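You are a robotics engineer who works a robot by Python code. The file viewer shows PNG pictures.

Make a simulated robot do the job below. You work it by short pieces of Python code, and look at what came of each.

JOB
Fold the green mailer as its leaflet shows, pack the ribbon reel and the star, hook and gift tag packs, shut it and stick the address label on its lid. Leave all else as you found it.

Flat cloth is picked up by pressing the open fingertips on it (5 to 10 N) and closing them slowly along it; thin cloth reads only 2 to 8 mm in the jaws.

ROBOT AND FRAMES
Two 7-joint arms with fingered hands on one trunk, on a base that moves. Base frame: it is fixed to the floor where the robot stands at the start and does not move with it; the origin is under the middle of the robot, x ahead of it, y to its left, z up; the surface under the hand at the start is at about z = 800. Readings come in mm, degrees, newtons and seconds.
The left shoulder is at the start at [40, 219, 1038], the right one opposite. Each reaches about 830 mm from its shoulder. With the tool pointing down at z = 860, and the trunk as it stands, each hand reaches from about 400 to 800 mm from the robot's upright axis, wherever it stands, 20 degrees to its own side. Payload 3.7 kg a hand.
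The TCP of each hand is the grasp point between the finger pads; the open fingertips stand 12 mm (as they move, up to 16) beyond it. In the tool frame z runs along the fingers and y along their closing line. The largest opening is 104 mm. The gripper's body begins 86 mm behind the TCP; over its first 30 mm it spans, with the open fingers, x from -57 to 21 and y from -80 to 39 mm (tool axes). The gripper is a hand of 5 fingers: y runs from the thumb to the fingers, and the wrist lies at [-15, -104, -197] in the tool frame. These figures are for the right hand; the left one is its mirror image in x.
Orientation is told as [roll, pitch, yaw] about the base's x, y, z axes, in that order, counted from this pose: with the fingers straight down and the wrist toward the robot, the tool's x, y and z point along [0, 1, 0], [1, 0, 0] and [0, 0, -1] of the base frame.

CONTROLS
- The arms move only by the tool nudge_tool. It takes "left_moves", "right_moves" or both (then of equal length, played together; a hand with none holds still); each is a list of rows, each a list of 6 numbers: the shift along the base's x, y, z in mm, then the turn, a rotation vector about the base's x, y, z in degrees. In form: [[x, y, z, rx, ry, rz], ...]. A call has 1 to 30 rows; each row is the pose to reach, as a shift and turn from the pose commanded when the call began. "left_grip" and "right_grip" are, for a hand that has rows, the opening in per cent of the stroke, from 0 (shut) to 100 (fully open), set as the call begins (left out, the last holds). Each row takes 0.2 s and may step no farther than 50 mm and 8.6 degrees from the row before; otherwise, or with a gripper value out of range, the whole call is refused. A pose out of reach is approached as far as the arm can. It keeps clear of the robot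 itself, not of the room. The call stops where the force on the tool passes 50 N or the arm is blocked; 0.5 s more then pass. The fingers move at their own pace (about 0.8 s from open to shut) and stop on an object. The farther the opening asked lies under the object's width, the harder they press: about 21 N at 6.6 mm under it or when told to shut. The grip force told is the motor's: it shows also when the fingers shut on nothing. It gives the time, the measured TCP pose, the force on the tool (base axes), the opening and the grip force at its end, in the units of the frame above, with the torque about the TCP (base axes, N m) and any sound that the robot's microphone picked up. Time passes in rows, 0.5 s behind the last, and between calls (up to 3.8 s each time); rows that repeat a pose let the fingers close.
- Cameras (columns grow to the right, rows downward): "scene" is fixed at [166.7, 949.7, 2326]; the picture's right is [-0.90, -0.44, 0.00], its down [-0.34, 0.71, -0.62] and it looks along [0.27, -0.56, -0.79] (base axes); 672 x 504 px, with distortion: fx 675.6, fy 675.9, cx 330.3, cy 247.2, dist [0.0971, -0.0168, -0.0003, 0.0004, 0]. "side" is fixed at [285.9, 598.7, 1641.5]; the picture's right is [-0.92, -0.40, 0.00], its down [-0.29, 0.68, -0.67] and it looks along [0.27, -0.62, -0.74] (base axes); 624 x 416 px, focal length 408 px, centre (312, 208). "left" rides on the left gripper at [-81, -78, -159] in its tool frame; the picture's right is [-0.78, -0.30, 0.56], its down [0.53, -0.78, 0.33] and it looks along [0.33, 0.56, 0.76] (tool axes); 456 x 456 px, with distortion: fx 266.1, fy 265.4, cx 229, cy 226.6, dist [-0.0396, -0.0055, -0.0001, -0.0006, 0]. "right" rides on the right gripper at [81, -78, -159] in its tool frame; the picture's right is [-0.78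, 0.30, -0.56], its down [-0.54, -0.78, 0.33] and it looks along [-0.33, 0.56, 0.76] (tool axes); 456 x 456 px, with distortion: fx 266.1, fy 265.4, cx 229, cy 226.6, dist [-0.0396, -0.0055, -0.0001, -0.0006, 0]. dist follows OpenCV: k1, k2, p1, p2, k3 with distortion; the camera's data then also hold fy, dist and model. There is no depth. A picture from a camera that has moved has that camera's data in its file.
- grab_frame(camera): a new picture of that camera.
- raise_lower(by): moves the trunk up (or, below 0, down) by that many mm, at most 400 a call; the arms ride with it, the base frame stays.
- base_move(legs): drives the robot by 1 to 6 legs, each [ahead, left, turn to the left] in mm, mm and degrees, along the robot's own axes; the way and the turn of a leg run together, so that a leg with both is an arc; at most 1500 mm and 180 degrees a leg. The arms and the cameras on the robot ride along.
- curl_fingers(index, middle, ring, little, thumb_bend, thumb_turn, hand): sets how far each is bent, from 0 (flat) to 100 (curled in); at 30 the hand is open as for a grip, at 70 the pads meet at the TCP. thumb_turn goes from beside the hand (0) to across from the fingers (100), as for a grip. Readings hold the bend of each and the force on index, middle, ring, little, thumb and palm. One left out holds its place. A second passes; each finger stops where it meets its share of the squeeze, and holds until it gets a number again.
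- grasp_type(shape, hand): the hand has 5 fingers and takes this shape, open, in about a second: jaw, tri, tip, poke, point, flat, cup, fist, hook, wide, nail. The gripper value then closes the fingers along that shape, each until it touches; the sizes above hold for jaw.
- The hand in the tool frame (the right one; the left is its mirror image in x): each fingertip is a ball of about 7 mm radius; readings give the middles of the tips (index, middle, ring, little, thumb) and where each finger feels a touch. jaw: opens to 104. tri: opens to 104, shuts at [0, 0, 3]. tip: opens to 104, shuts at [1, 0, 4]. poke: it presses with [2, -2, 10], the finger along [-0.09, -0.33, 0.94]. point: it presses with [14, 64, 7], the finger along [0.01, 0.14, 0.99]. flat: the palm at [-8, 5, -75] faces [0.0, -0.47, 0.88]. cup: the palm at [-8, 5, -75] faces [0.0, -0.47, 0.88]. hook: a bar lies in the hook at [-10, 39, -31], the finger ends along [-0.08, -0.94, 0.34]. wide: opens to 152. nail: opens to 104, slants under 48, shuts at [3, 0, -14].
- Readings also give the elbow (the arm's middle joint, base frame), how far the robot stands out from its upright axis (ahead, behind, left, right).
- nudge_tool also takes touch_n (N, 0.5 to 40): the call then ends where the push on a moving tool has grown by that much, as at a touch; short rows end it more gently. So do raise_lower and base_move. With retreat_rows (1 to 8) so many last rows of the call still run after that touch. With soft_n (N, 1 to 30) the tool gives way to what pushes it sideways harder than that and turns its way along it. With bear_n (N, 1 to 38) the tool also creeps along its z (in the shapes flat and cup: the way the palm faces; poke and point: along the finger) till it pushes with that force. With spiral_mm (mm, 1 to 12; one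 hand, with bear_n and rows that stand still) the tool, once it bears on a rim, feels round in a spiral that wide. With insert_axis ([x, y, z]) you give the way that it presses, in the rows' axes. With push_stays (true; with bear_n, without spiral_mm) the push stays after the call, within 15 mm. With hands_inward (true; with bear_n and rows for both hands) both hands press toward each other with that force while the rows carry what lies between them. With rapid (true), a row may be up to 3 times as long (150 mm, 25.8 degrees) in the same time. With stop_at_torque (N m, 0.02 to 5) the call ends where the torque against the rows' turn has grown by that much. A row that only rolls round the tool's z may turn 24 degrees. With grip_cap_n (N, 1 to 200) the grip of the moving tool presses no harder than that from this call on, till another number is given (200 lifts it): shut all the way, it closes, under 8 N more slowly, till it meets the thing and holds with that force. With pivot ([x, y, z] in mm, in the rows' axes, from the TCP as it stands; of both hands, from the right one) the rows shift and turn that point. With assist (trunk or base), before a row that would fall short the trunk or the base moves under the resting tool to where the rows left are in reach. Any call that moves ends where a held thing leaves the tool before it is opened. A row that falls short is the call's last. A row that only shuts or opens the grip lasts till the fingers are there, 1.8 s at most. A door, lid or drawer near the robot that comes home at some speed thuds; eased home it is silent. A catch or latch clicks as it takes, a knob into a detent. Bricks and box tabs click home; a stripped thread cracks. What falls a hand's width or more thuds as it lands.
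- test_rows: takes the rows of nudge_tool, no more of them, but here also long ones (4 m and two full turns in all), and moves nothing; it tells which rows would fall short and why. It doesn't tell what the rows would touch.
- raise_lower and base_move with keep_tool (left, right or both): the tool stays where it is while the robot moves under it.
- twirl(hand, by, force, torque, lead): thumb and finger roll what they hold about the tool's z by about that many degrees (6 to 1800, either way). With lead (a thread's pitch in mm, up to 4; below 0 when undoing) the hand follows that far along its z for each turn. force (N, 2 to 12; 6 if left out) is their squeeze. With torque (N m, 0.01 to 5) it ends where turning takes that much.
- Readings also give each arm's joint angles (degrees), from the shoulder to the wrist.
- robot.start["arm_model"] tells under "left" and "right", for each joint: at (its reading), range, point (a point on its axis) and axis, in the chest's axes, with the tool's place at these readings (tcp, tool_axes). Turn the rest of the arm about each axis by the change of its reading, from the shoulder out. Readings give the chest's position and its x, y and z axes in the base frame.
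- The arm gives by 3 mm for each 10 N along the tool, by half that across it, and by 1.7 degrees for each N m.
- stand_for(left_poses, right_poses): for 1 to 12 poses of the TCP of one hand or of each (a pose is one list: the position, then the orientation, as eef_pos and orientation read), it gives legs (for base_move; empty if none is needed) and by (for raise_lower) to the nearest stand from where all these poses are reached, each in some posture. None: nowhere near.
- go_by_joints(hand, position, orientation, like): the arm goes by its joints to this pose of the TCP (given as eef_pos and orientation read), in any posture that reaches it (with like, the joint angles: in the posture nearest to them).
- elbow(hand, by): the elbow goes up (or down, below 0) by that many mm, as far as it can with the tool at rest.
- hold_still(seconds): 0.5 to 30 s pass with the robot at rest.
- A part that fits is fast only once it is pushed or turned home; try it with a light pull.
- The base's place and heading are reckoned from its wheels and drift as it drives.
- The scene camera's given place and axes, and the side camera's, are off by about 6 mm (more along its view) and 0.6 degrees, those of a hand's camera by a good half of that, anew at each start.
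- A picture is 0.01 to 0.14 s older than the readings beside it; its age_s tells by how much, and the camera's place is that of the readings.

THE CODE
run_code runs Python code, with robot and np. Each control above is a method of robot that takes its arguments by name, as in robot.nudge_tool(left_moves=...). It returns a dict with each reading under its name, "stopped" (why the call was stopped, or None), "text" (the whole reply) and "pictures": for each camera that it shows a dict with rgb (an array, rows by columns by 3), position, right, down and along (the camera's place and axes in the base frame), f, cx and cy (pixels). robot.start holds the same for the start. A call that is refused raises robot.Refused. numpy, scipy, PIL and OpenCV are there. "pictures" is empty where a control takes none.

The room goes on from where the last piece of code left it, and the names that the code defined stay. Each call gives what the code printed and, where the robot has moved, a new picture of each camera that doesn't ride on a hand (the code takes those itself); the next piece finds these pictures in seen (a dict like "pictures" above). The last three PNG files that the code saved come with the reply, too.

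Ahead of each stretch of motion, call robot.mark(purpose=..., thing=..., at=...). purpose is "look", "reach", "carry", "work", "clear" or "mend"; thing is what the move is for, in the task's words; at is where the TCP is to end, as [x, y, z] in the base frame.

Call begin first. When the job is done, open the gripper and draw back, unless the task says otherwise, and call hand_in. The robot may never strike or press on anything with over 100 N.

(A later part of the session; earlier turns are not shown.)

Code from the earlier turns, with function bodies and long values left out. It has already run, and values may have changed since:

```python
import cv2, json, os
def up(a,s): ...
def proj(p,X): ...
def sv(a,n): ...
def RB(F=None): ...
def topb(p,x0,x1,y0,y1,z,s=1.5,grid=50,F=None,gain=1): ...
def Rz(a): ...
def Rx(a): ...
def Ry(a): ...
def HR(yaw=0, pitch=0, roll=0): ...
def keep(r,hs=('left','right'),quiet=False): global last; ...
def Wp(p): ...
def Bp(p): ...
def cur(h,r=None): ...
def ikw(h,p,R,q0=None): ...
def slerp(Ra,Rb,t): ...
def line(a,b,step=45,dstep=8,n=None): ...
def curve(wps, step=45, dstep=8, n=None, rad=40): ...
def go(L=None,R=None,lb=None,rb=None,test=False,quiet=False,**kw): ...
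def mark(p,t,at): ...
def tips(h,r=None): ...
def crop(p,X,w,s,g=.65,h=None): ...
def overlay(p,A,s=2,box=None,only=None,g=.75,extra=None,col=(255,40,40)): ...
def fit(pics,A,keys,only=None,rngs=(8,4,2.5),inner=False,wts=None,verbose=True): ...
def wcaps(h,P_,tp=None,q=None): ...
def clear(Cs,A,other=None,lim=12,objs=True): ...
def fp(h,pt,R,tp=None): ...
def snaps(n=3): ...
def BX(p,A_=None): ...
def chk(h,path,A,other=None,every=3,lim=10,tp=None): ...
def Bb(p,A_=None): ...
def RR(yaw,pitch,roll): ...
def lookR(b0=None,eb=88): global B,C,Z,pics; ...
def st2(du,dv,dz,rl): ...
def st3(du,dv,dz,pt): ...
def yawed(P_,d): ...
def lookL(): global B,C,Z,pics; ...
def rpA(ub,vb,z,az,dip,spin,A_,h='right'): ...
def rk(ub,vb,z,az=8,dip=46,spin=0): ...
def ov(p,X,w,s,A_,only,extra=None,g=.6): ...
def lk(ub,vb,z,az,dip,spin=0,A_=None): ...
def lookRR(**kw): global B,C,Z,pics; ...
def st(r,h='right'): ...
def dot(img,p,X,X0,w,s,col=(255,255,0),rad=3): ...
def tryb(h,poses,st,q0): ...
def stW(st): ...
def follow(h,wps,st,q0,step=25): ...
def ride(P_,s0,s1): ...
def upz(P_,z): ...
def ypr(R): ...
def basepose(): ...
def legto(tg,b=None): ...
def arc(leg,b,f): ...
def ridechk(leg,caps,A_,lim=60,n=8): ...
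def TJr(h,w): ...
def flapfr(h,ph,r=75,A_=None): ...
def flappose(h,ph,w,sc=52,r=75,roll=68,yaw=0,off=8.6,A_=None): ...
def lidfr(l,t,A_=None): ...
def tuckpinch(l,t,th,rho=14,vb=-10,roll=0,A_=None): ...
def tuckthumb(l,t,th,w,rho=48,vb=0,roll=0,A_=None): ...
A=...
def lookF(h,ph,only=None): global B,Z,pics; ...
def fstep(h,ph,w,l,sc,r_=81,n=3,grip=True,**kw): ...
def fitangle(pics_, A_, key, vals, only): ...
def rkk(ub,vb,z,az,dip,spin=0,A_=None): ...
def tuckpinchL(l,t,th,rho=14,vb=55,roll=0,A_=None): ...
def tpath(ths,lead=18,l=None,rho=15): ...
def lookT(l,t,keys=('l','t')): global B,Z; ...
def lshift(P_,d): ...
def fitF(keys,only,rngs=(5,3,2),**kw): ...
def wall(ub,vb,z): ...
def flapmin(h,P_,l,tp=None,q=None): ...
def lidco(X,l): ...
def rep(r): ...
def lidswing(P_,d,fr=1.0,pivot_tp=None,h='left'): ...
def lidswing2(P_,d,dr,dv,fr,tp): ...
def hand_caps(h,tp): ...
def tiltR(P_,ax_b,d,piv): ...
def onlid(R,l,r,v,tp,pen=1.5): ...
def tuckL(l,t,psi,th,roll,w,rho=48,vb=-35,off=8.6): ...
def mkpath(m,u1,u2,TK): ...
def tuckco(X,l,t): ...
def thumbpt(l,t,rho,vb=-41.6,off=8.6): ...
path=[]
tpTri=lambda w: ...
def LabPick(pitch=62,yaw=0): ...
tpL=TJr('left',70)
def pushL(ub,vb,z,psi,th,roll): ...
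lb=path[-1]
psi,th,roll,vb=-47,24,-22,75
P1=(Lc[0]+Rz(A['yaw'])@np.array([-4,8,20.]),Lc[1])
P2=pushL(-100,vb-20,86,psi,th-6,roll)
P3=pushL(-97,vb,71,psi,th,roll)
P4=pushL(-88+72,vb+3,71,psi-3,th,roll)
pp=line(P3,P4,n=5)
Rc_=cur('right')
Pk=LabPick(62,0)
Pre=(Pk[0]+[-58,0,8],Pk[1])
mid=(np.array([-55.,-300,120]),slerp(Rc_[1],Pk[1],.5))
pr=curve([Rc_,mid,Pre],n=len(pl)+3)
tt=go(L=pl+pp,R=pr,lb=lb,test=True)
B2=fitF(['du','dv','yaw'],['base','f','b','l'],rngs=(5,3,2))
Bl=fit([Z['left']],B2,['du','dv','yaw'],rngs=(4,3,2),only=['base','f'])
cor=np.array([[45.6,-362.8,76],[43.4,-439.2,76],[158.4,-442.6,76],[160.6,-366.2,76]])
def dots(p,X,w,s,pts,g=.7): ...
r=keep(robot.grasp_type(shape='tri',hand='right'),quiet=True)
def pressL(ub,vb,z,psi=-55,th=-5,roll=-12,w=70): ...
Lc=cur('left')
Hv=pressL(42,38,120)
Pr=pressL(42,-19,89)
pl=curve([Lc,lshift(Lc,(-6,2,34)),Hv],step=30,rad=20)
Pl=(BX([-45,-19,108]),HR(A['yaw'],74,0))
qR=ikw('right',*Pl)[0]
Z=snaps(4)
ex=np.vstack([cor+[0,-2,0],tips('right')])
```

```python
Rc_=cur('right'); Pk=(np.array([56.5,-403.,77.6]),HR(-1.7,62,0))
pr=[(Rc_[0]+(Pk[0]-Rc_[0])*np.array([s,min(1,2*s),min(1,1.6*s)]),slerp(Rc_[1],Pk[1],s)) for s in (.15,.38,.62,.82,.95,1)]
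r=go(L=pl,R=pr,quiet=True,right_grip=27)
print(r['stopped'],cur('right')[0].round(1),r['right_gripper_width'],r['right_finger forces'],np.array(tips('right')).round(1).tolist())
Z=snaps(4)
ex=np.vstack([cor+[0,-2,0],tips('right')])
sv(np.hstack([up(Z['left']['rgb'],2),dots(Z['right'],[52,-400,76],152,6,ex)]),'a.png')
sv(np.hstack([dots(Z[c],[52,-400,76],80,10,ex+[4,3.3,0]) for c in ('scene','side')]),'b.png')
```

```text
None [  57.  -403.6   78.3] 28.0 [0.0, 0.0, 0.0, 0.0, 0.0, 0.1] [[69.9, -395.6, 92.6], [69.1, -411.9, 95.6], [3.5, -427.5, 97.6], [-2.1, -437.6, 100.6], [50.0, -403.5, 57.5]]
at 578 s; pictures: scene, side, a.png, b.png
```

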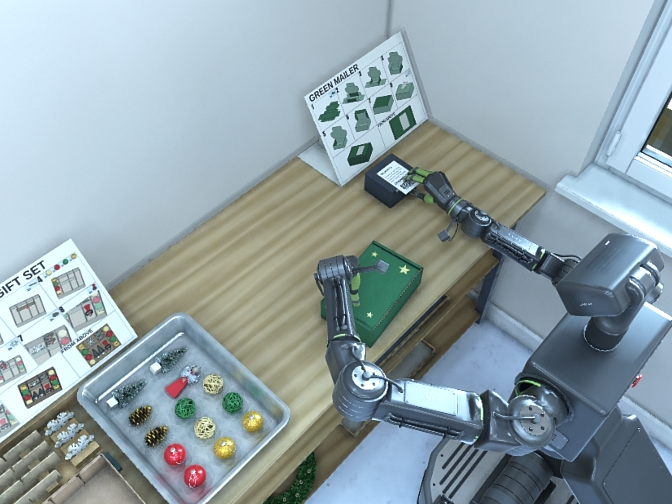

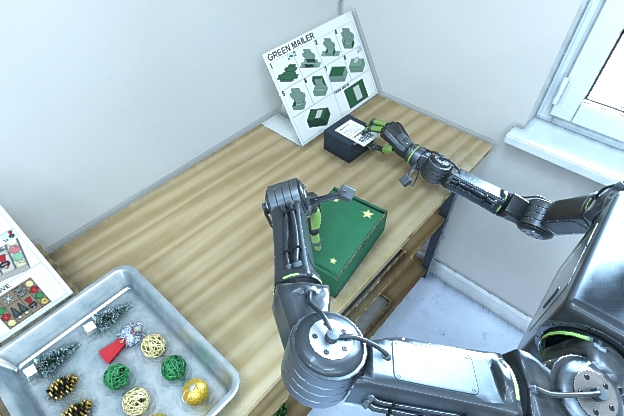

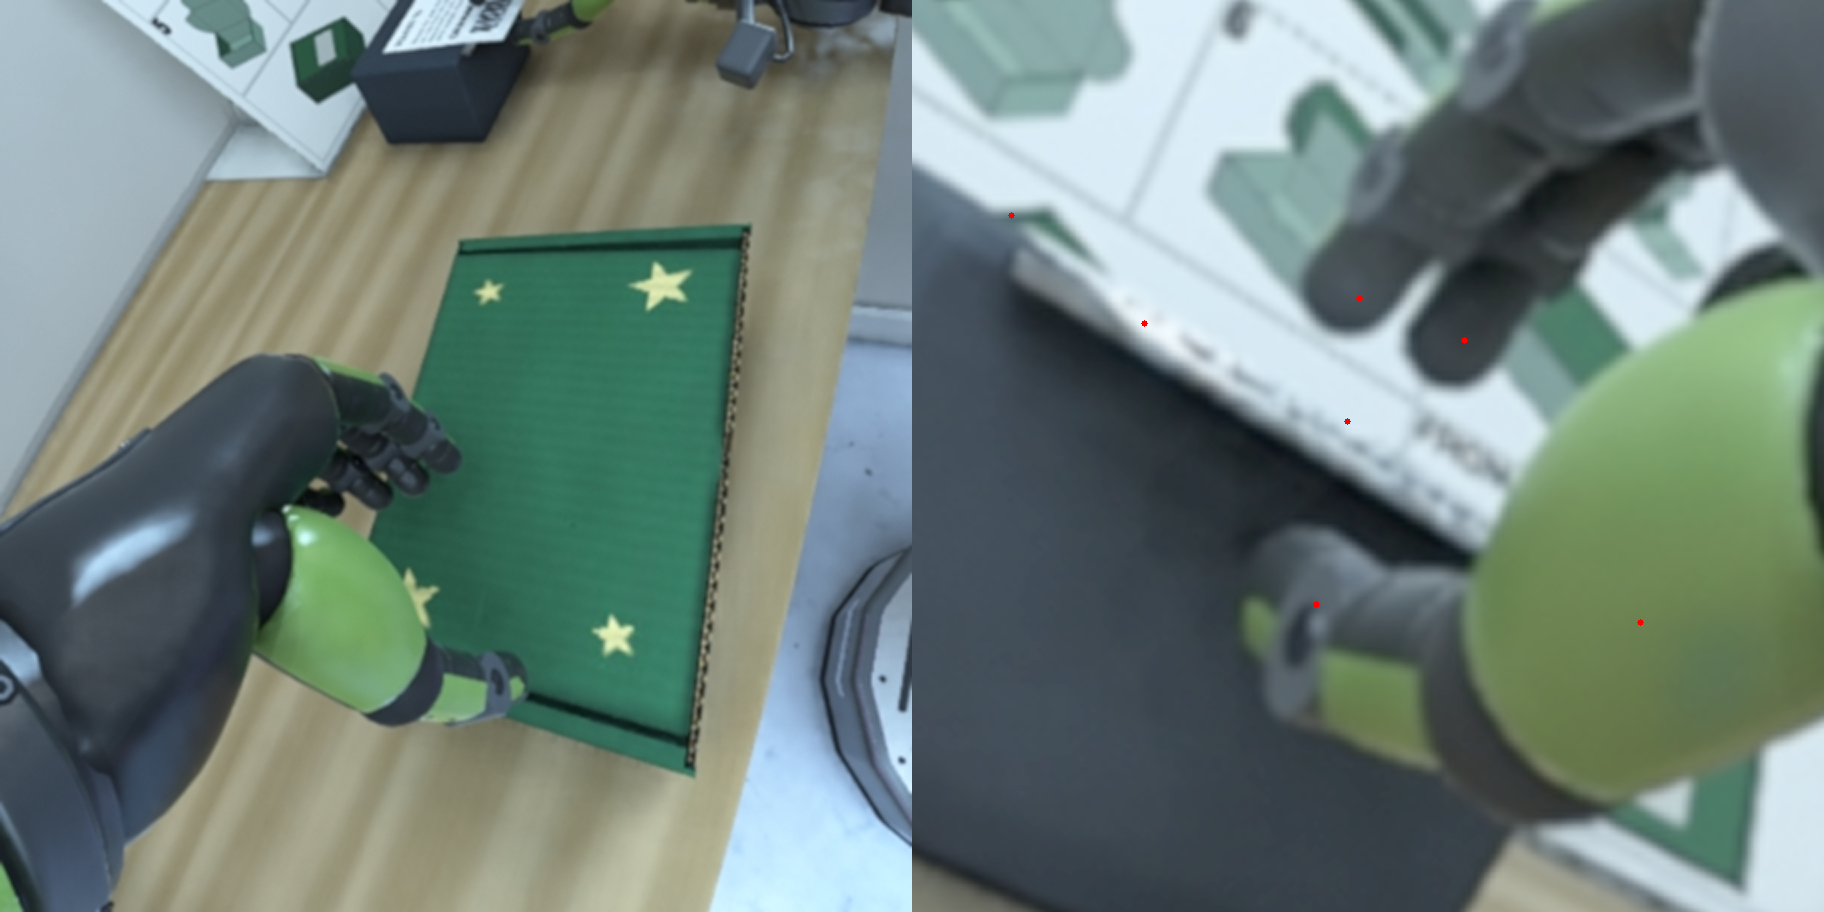

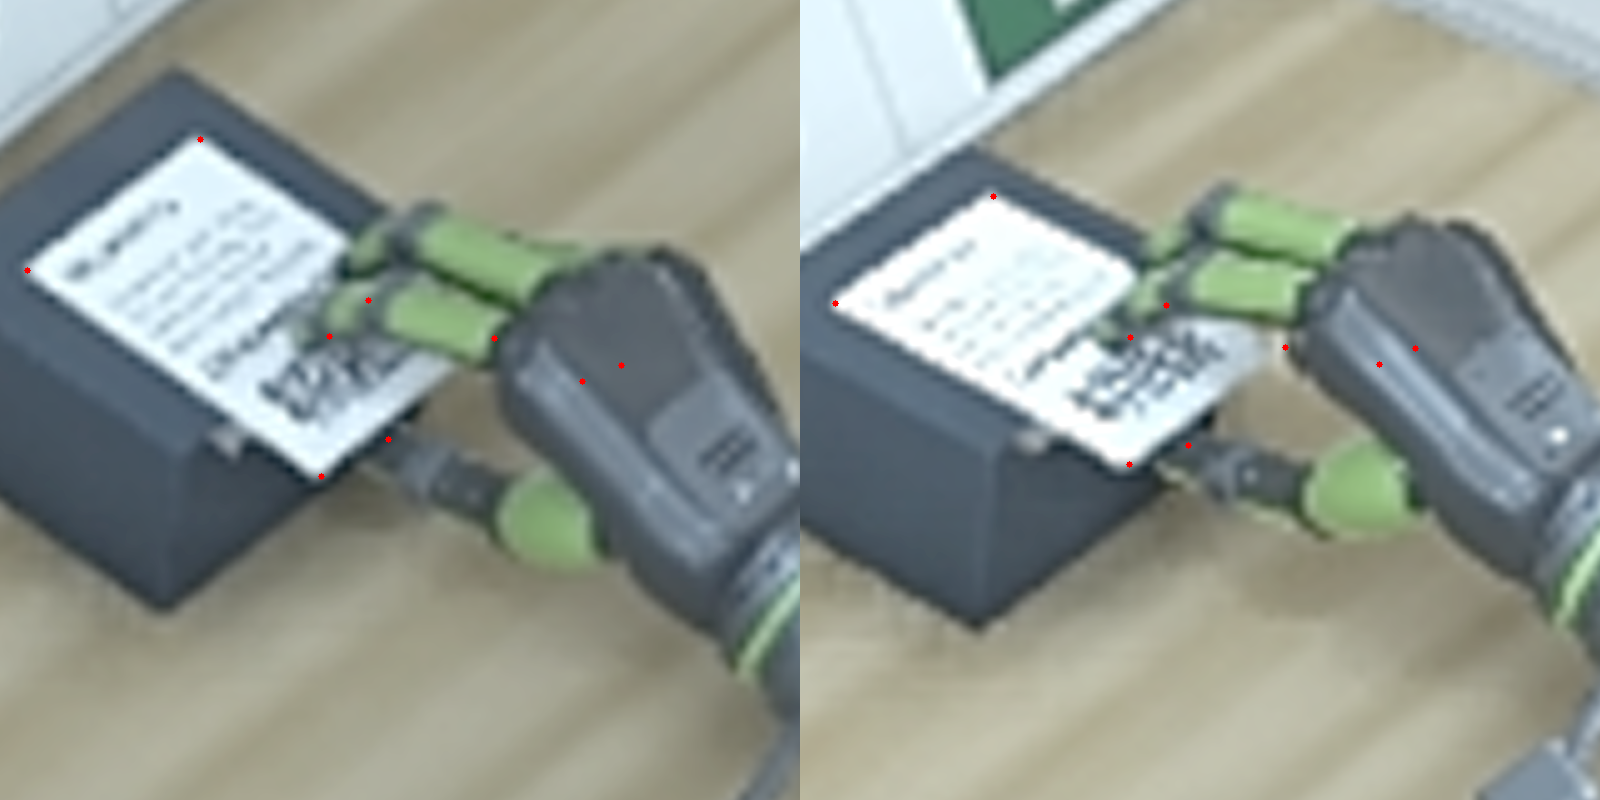

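```python
Rc_=cur('right'); P_=(Rc_[0]+[-3,0,-.6],Rc_[1])
r=go(R=[P_]*3,quiet=True,right_grip=0,grip_cap_n=10)
print(r['stopped'],cur('right')[0].round(1),r['right_gripper_width'],r['right_gripper_force'],r['right_finger forces'],np.round(np.array(r['right_ft_force'])@RB(),1),r['right_ft_torque'],np.array(tips('right')).round(1).tolist(),r.get('right_touch'))
Z=snaps(4)
sv(np.hstack([crop(Z['left'],[70,-400,76],152,6),crop(Z['right'],[52,-400,76],152,6)]),'a.png')
sv(np.hstack([crop(Z[c],[70,-400,76],80,10) for c in ('scene','side')]),'b.png')
```

```text
None [  55.  -403.4   77.8] 0.0 3.5 [2.6, 0.6, 0.0, 0.0, 1.8, 0.1] [-0.2 -0.5  1.5] [-0.01, -0.07, 0.04] [[62.0, -394.6, 80.6], [61.2, -411.6, 82.2], [2.4, -426.8, 97.9], [-3.3, -438.5, 99.0], [54.3, -402.6, 66.5]] [[8.9, 0.0, 7.7], [-8.6, 1.3, 7.2], None, None, [0.6, -8.5, -7.9]]
at 579 s; pictures: scene, side, a.png, b.png
```

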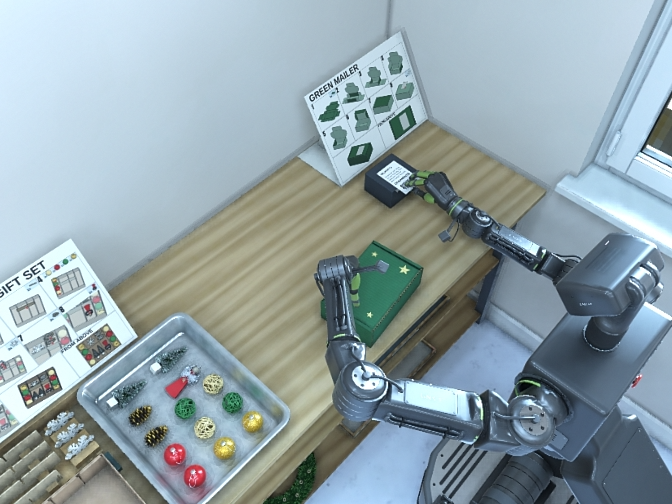

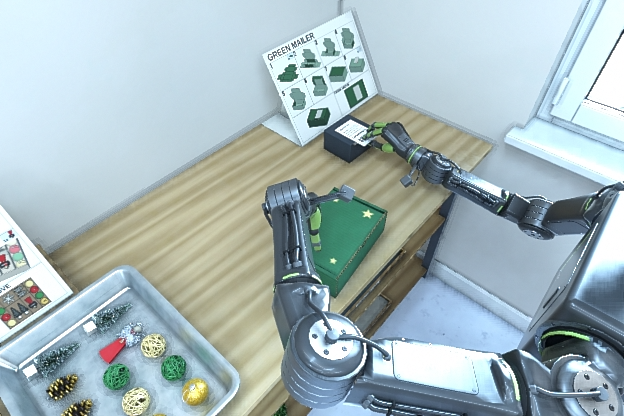

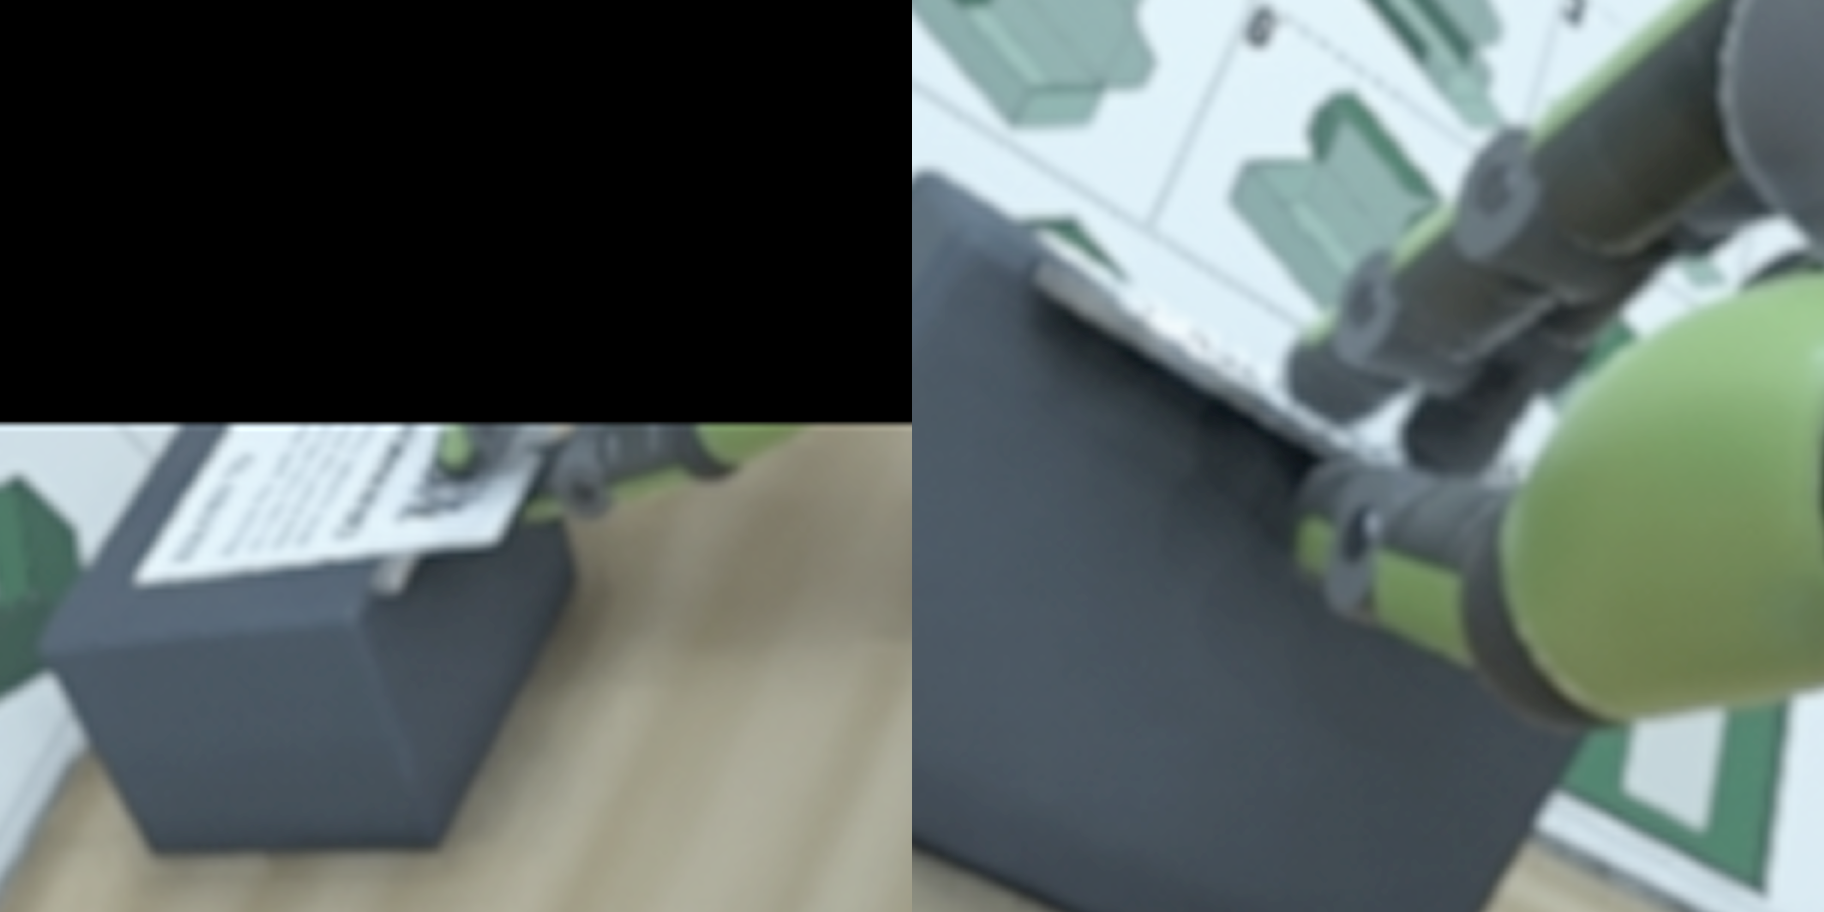

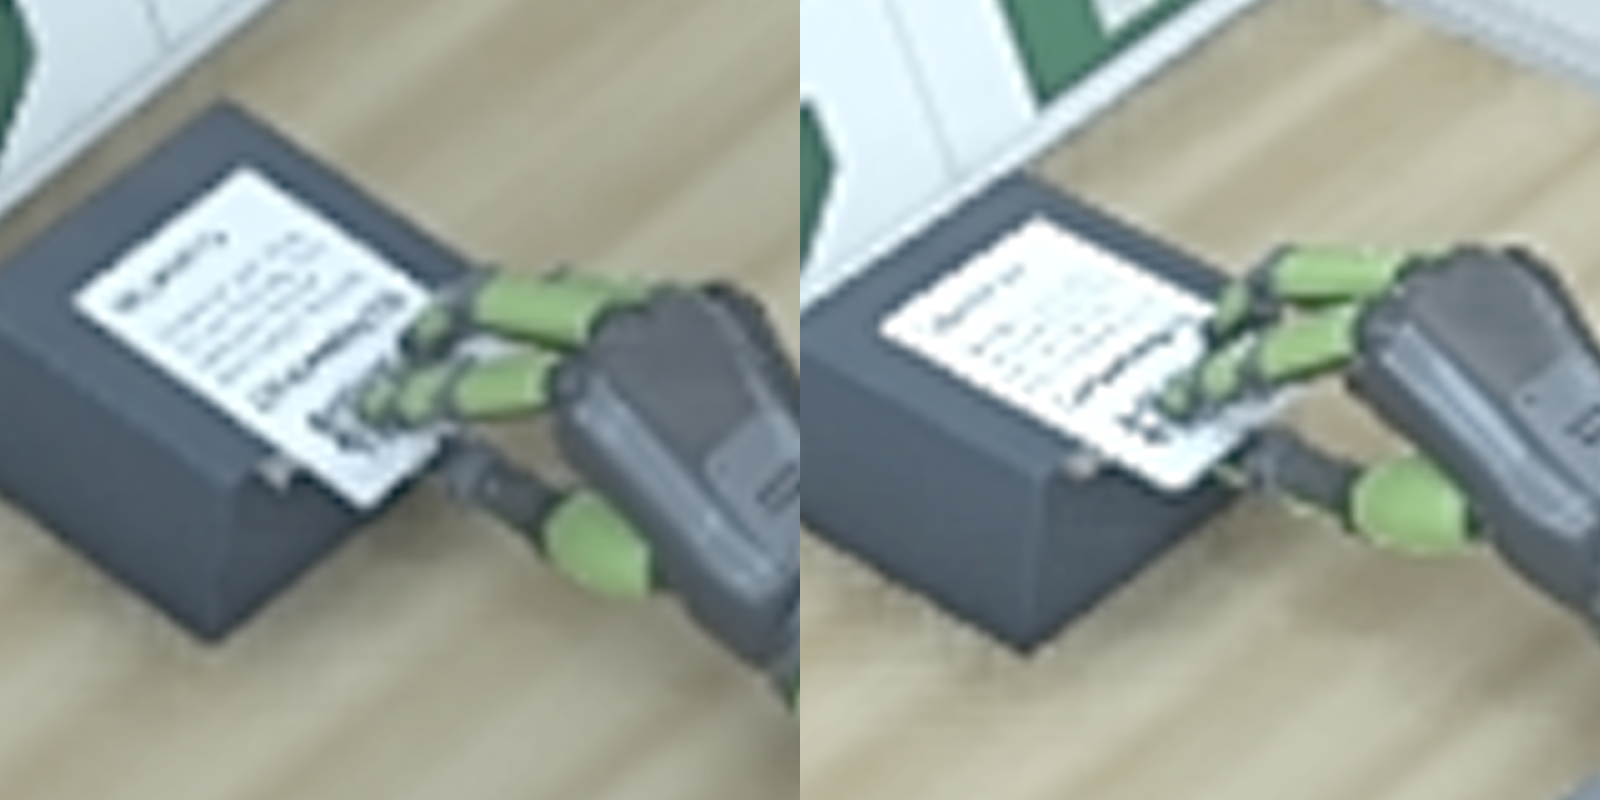

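```python
Rc_=cur('right'); Lab0=Rc_
mark('work','address label: peel it off the dispenser',Rc_[0]+[6,0,55])
pr=[(Rc_[0]+d,Rc_[1]) for d in ([0,0,2],[0,0,7],[.5,0,13],[1.2,0,19])]
r=go(R=pr,quiet=True,touch_n=7)
def repR(r): print(r['t'],r['stopped'],cur('right')[0].round(1),r['right_gripper_width'],r['right_gripper_force'],r['right_finger forces'],np.round(np.array(r['right_ft_force'])@RB(),1),r['right_ft_torque'],r.get('right_touch'),[l for l in r['text'].split('\n') if 'sound' in l])
repR(r)
Z=snaps(4)
sv(np.hstack([crop(Z['left'],[70,-360,40],152,6),crop(Z['right'],[52,-400,86],182.4,5)]),'a.png')
sv(np.hstack([crop(Z[c],[70,-400,76],80,10) for c in ('scene','side')]),'b.png')
```

```text
581.5 None [  56.1 -402.6   97.4] 0.0 9.9 [4.3, 3.3, 0.0, 0.0, 7.8, 0.0] [-0.3  0.  -0.2] [-0.02, 0.02, -0.01] [[9.2, -1.6, 2.6], [-9.4, -0.5, 4.4], None, None, [-0.3, -2.3, 3.2]] []
at 581 s; pictures: scene, side, a.png, b.png
```

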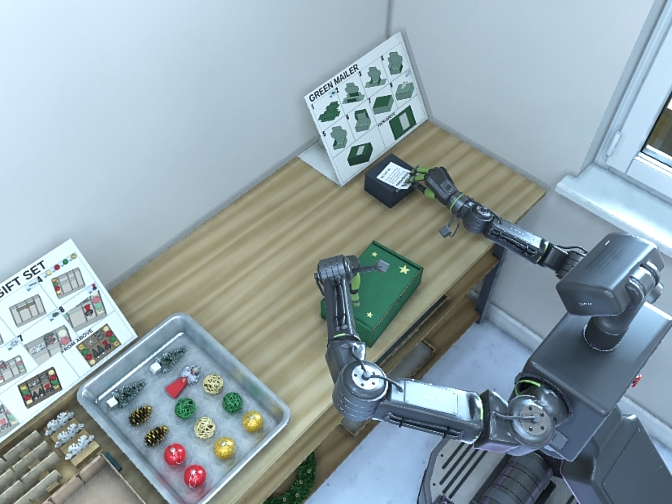

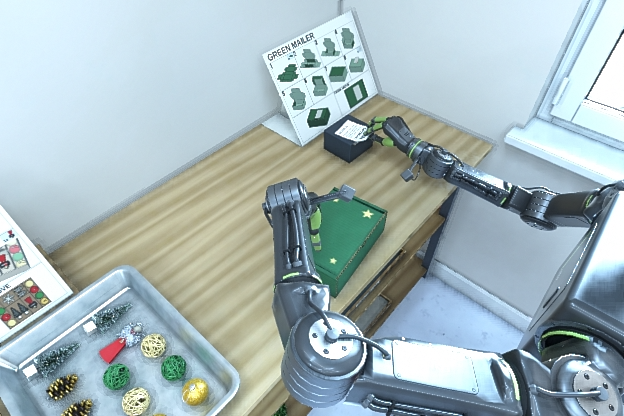

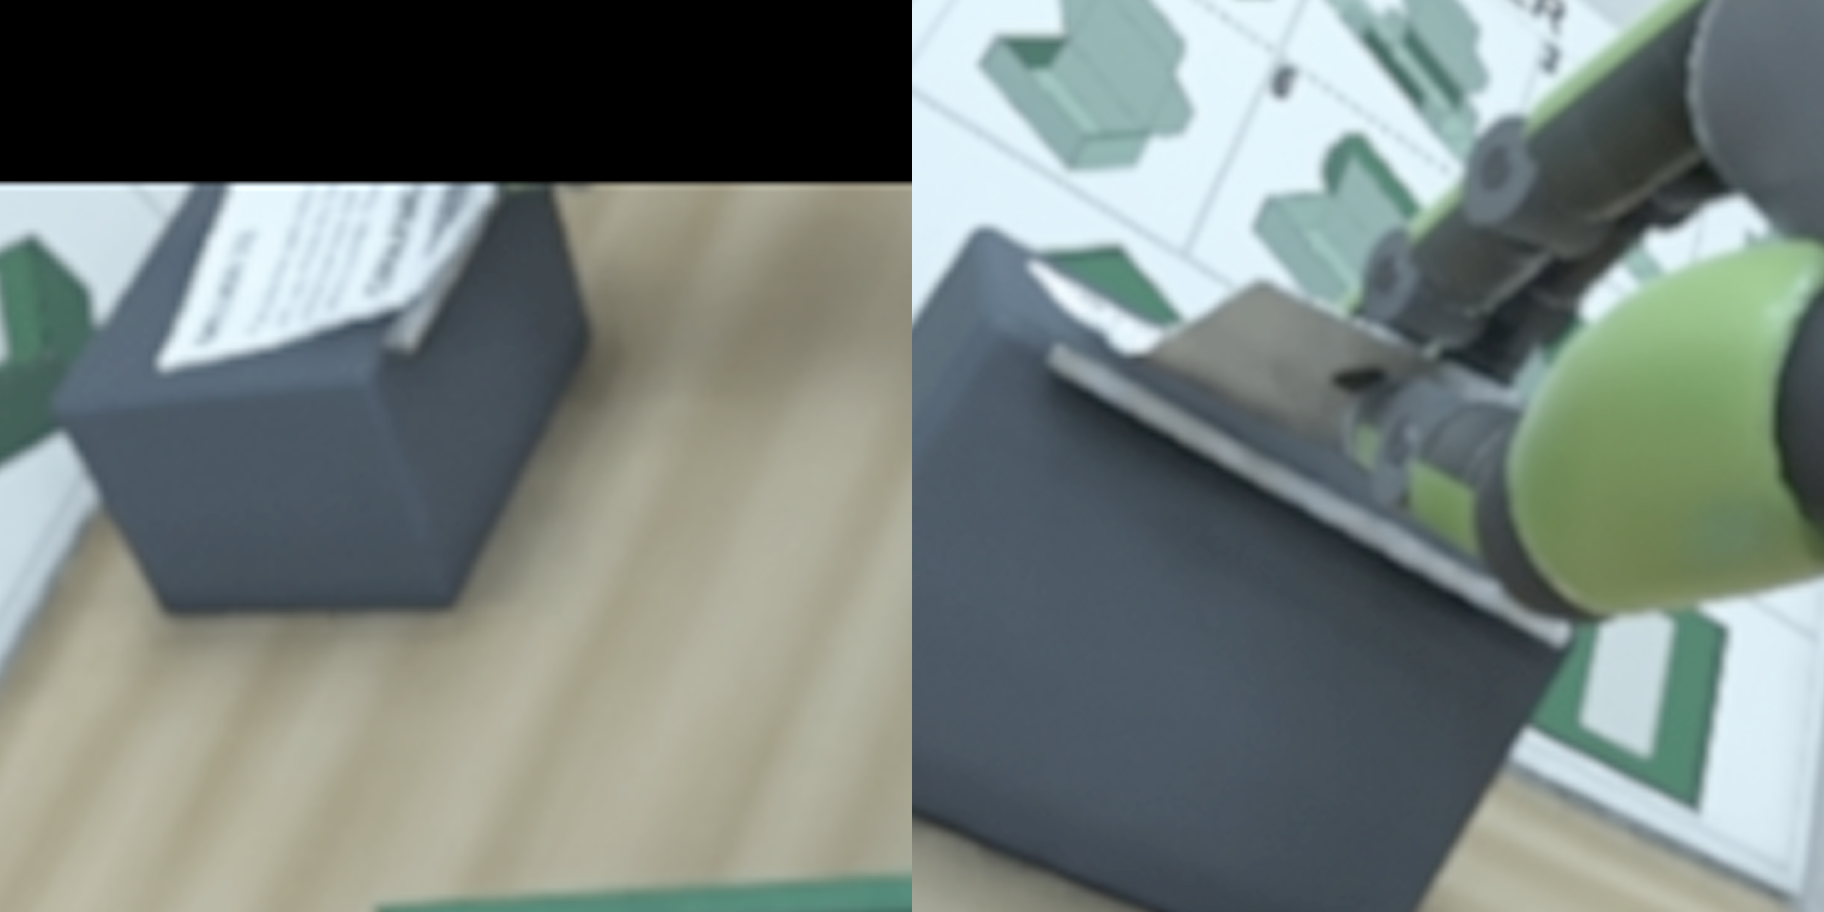

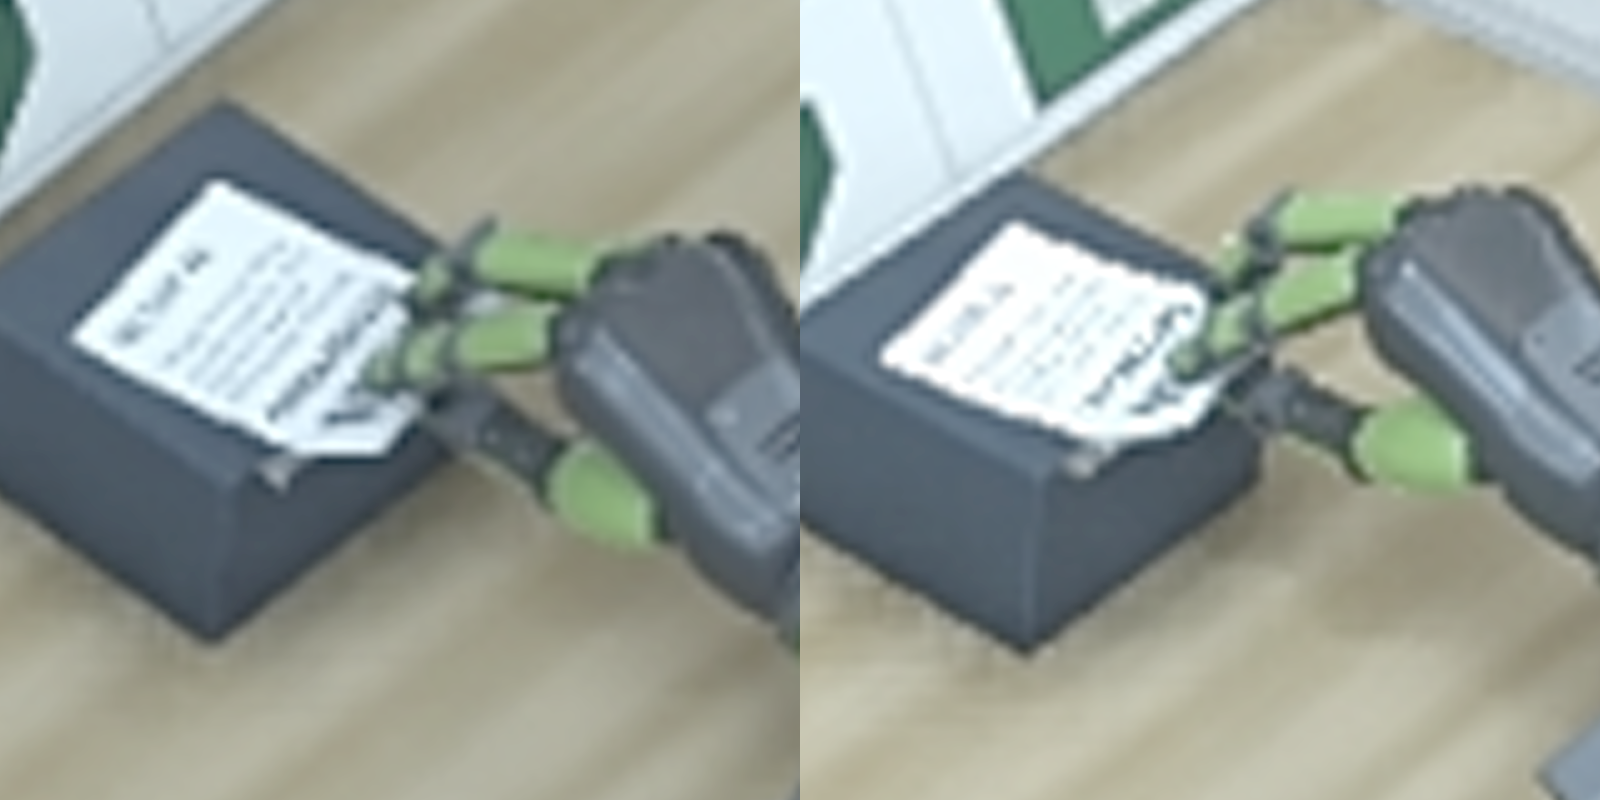

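```python
Rc_=cur('right')
W1=(Rc_[0]+[-8,4,50],HR(-1,66,0)); Wm=(np.array([-55.,-255,172]),HR(1,73,0))
pr=curve([Rc_,W1,Wm],step=28,rad=35)
chk('right',pr,A,every=2,lim=30)
tt=go(R=pr,test=True); print(len(pr),tt[:60])
if tt.startswith('every row'):
    mark('carry','address label',BX([-45,-19,108]))
    r=go(R=pr,quiet=True); repR(r)
    Z=snaps(6)
    sv(np.hstack([up(Z['left']['rgb'],2),up(Z['right']['rgb'],2)]),'a.png')
    sv(np.hstack([crop(Z[c],[-20,-255,150],100,8) for c in ('scene','side')]),'b.png')
```

```text
r 0 [  52. -400.  125.] e0 m53 [26, 30, -18, 90, -38, -19, 70] {}
r 2 [  25. -366.  153.] e0 m45 [23, 27, -16, 99, -37, -22, 64] {}
r 4 [  -7. -322.  161.] e0 m37 [19, 23, -18, 107, -43, -26, 64] {}
r 6 [ -39. -277.  168.] e0 m31 [17, 22, -24, 113, -51, -32, 67] {}
r 7 [ -55. -255.  172.] e0 m28 [17, 21, -28, 116, -55, -36, 69] {}
8 every row is in reach
right fingertips at the last pose, as 
584.3 None [ -55.1 -255.7  171. ] 0.0 9.7 [4.6, 3.5, 0.0, 0.1, 7.9, 0.0] [-0.1 -0.3 -0.7] [0.01, 0.02, 0.02] [[8.8, -1.2, 3.3], [-9.6, -0.3, 2.1], None, None, [0.7, -1.1, 1.9]] []
at 584 s; pictures: scene, side, a.png, b.png
```

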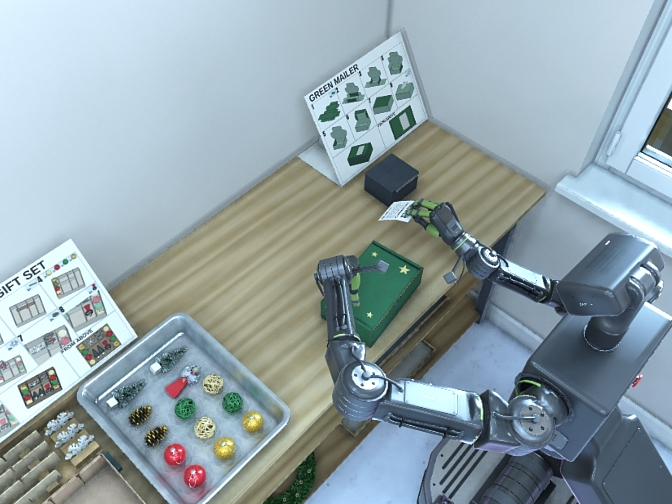

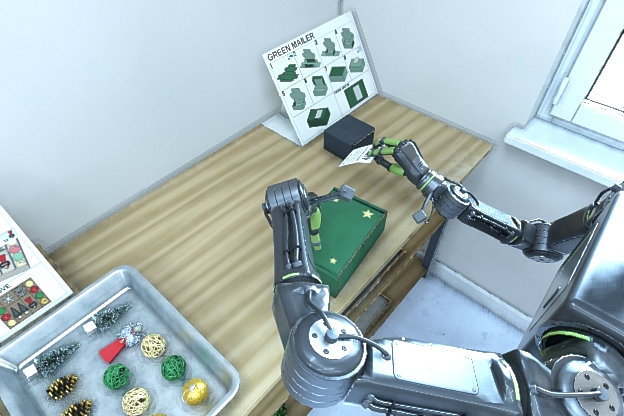

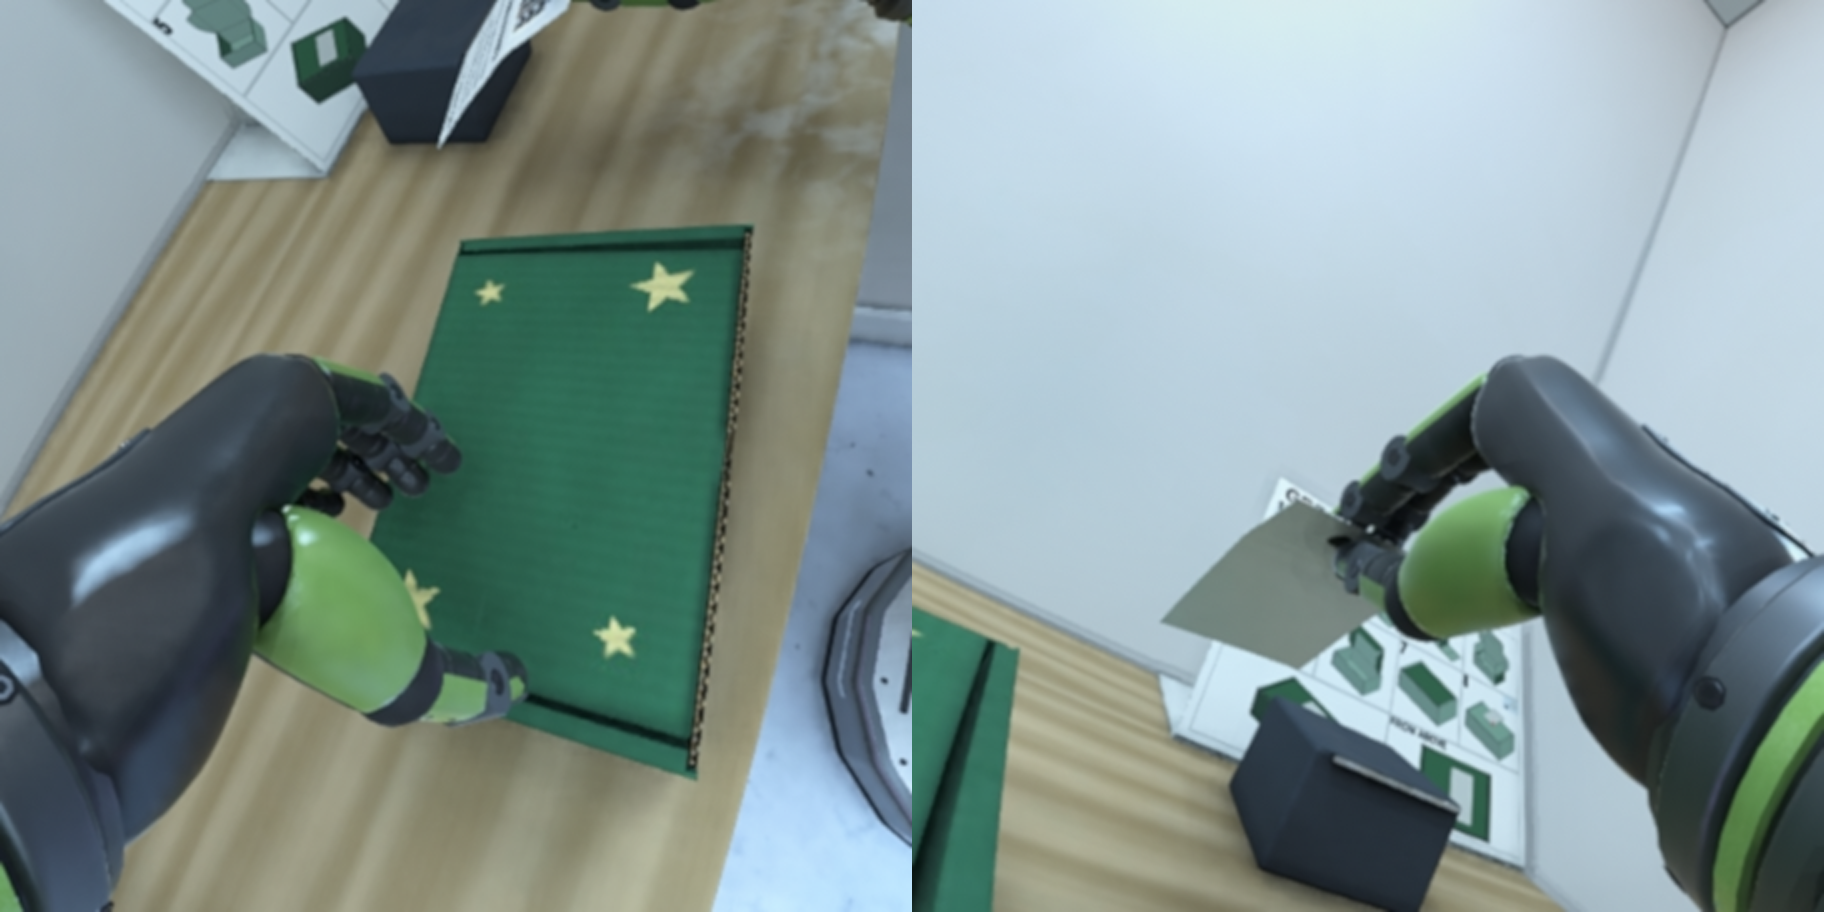

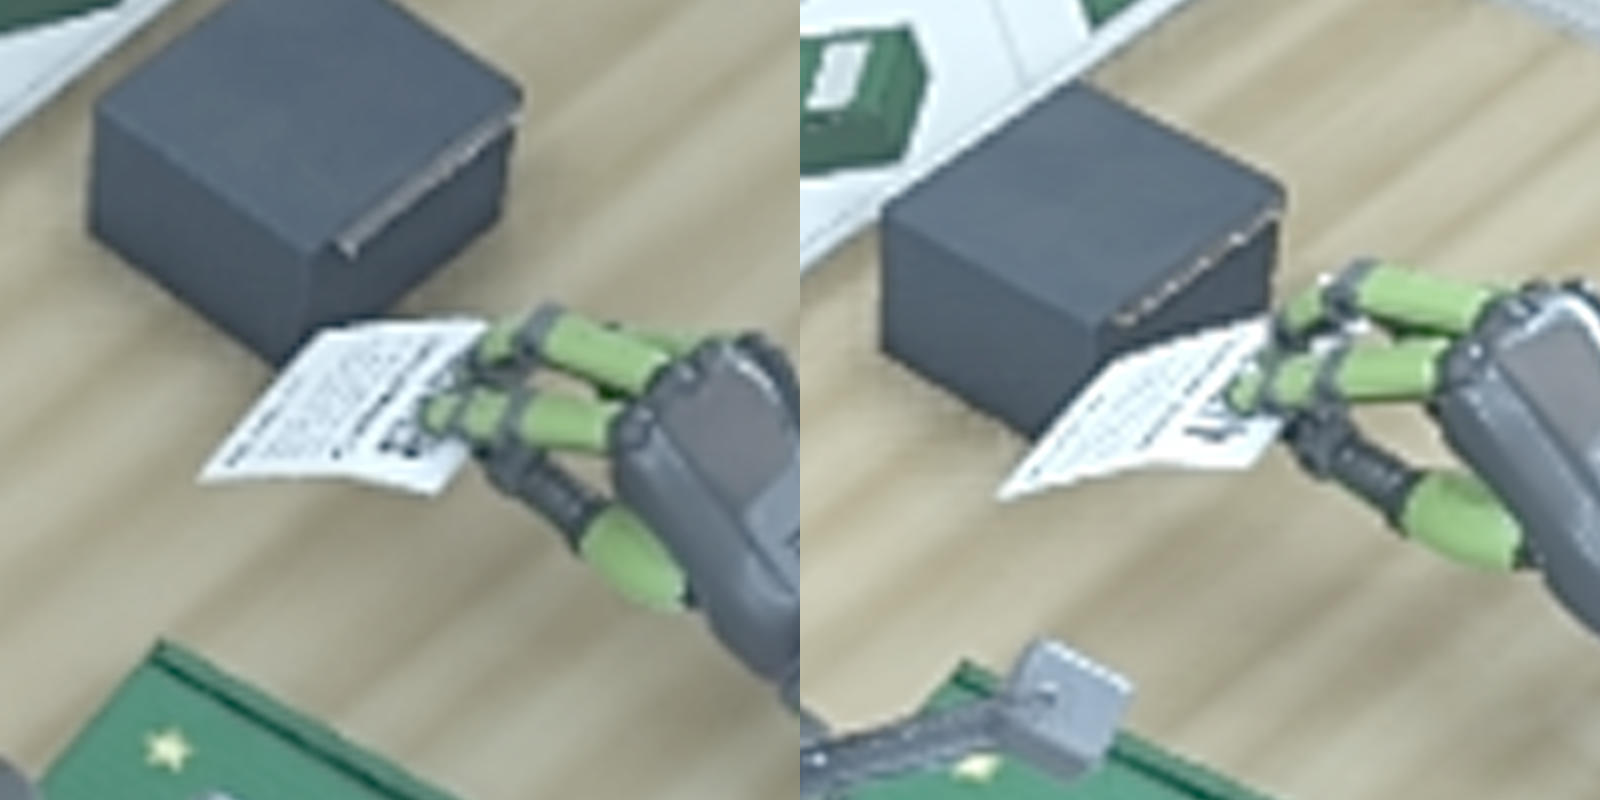

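```python
from scipy.optimize import least_squares
def labpts(x):
    p=np.array(x[:3]); R=Rz(x[3])@Rx(x[4]); out=[]; c=p.copy()
    for k in range(4):
        out.append([c+R@[0,38.2,0],c-R@[0,38.2,0]])
        if k<3: c=c+R@Ry(x[5+k])@[38.3,0,0]
    return np.array(out)   # [row 0..3][left,right]
def c2p(p,X,w,s,xy): return proj(p,Wp(X))-w/2+np.array(xy)/s
X0=[-20,-255,150]
obs=[('left',3,0,(219.25,73.75)),('left',1,0,(250,30)),('right',3,0,(123.75,310.25)),('right',3,1,(192.75,333.75)),('right',0,0,(191.75,249.75)),('right',1,0,(169.75,263.75))]
for c,l_ in (('scene',[(3,0,(197,482)),(0,0,(436,494)),(3,1,(322,335)),(1,0,(335,478))]),('side',[(3,0,(195,500)),(0,0,(450,470)),(3,1,(305,365)),(1,0,(335,466))])):
    obs+=[(c,k,j,c2p(Z[c],X0,100,8,xy)) for k,j,xy in l_]
def res(x):
    P=labpts(x); o=[]
    for c,k,j,uv in obs:
        off=np.r_[x[8:10],0] if c in('scene','side') else np.zeros(3)
        o+=list(proj(Z[c],Wp(P[k,j]+off))-np.array(uv))
    return np.r_[o,(x[8]-4)*.3,(x[9]-3.3)*.3]
s_=least_squares(res,[-68,-255,175,8,0,17,45,55,4,3.3],loss='soft_l1'); xl=s_.x
print(xl.round(1),res(xl).round(1)); print(labpts(xl).round(1))
Rc_=cur('right'); print(((labpts(xl)-Rc_[0])@Rc_[1]).round(1), ypr(Rc_[1]))
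P=labpts(xl).reshape(-1,3)
sv(np.hstack([dots(Z['left'],X0,120,7,P),dots(Z['right'],X0,168,5,P)]),'a.png')
sv(np.hstack([dots(Z[c],X0,100,8,P+np.r_[xl[8:10],0]) for c in ('scene','side')]),'b.png')
```

```text
[ -65.9 -258.3  173.9    5.9   -5.7   21.2   38.    44.8    5.6    5.8] [-0.1  0.8 -0.1 -2.2 -0.3 -0.2  0.3 -0.1  0.5 -0.  -3.   0.6 -0.1 -0.3
 -0.6  0.6  0.2 -0.3  0.5 -0.7 -0.2  0.3 -0.9  0.5  1.1  0.2  1.  -0.5
  0.5  0.7]
[[[ -69.8 -220.5  170.1]
  [ -62.  -296.1  177.7]]

 [[ -34.2 -218.2  156.3]
  [ -26.3 -293.8  163.9]]

 [[  -3.9 -217.4  132.8]
  [   4.  -293.   140.5]]

 [[  23.4 -217.3  106. ]
  [  31.3 -292.9  113.6]]]
[[[ 35.5  -5.  -13.2]
  [-40.2   4.2  -9.2]]

 [[ 37.2  -7.7  25. ]
  [-38.6   1.5  29. ]]

 [[ 37.4 -21.3  60.8]
  [-38.3 -12.1  64.8]]

 [[ 37.1 -39.   94.8]
  [-38.7 -29.8  98.8]]] [ 1. 73. -0.]
at 584 s; pictures: a.png, b.png
```

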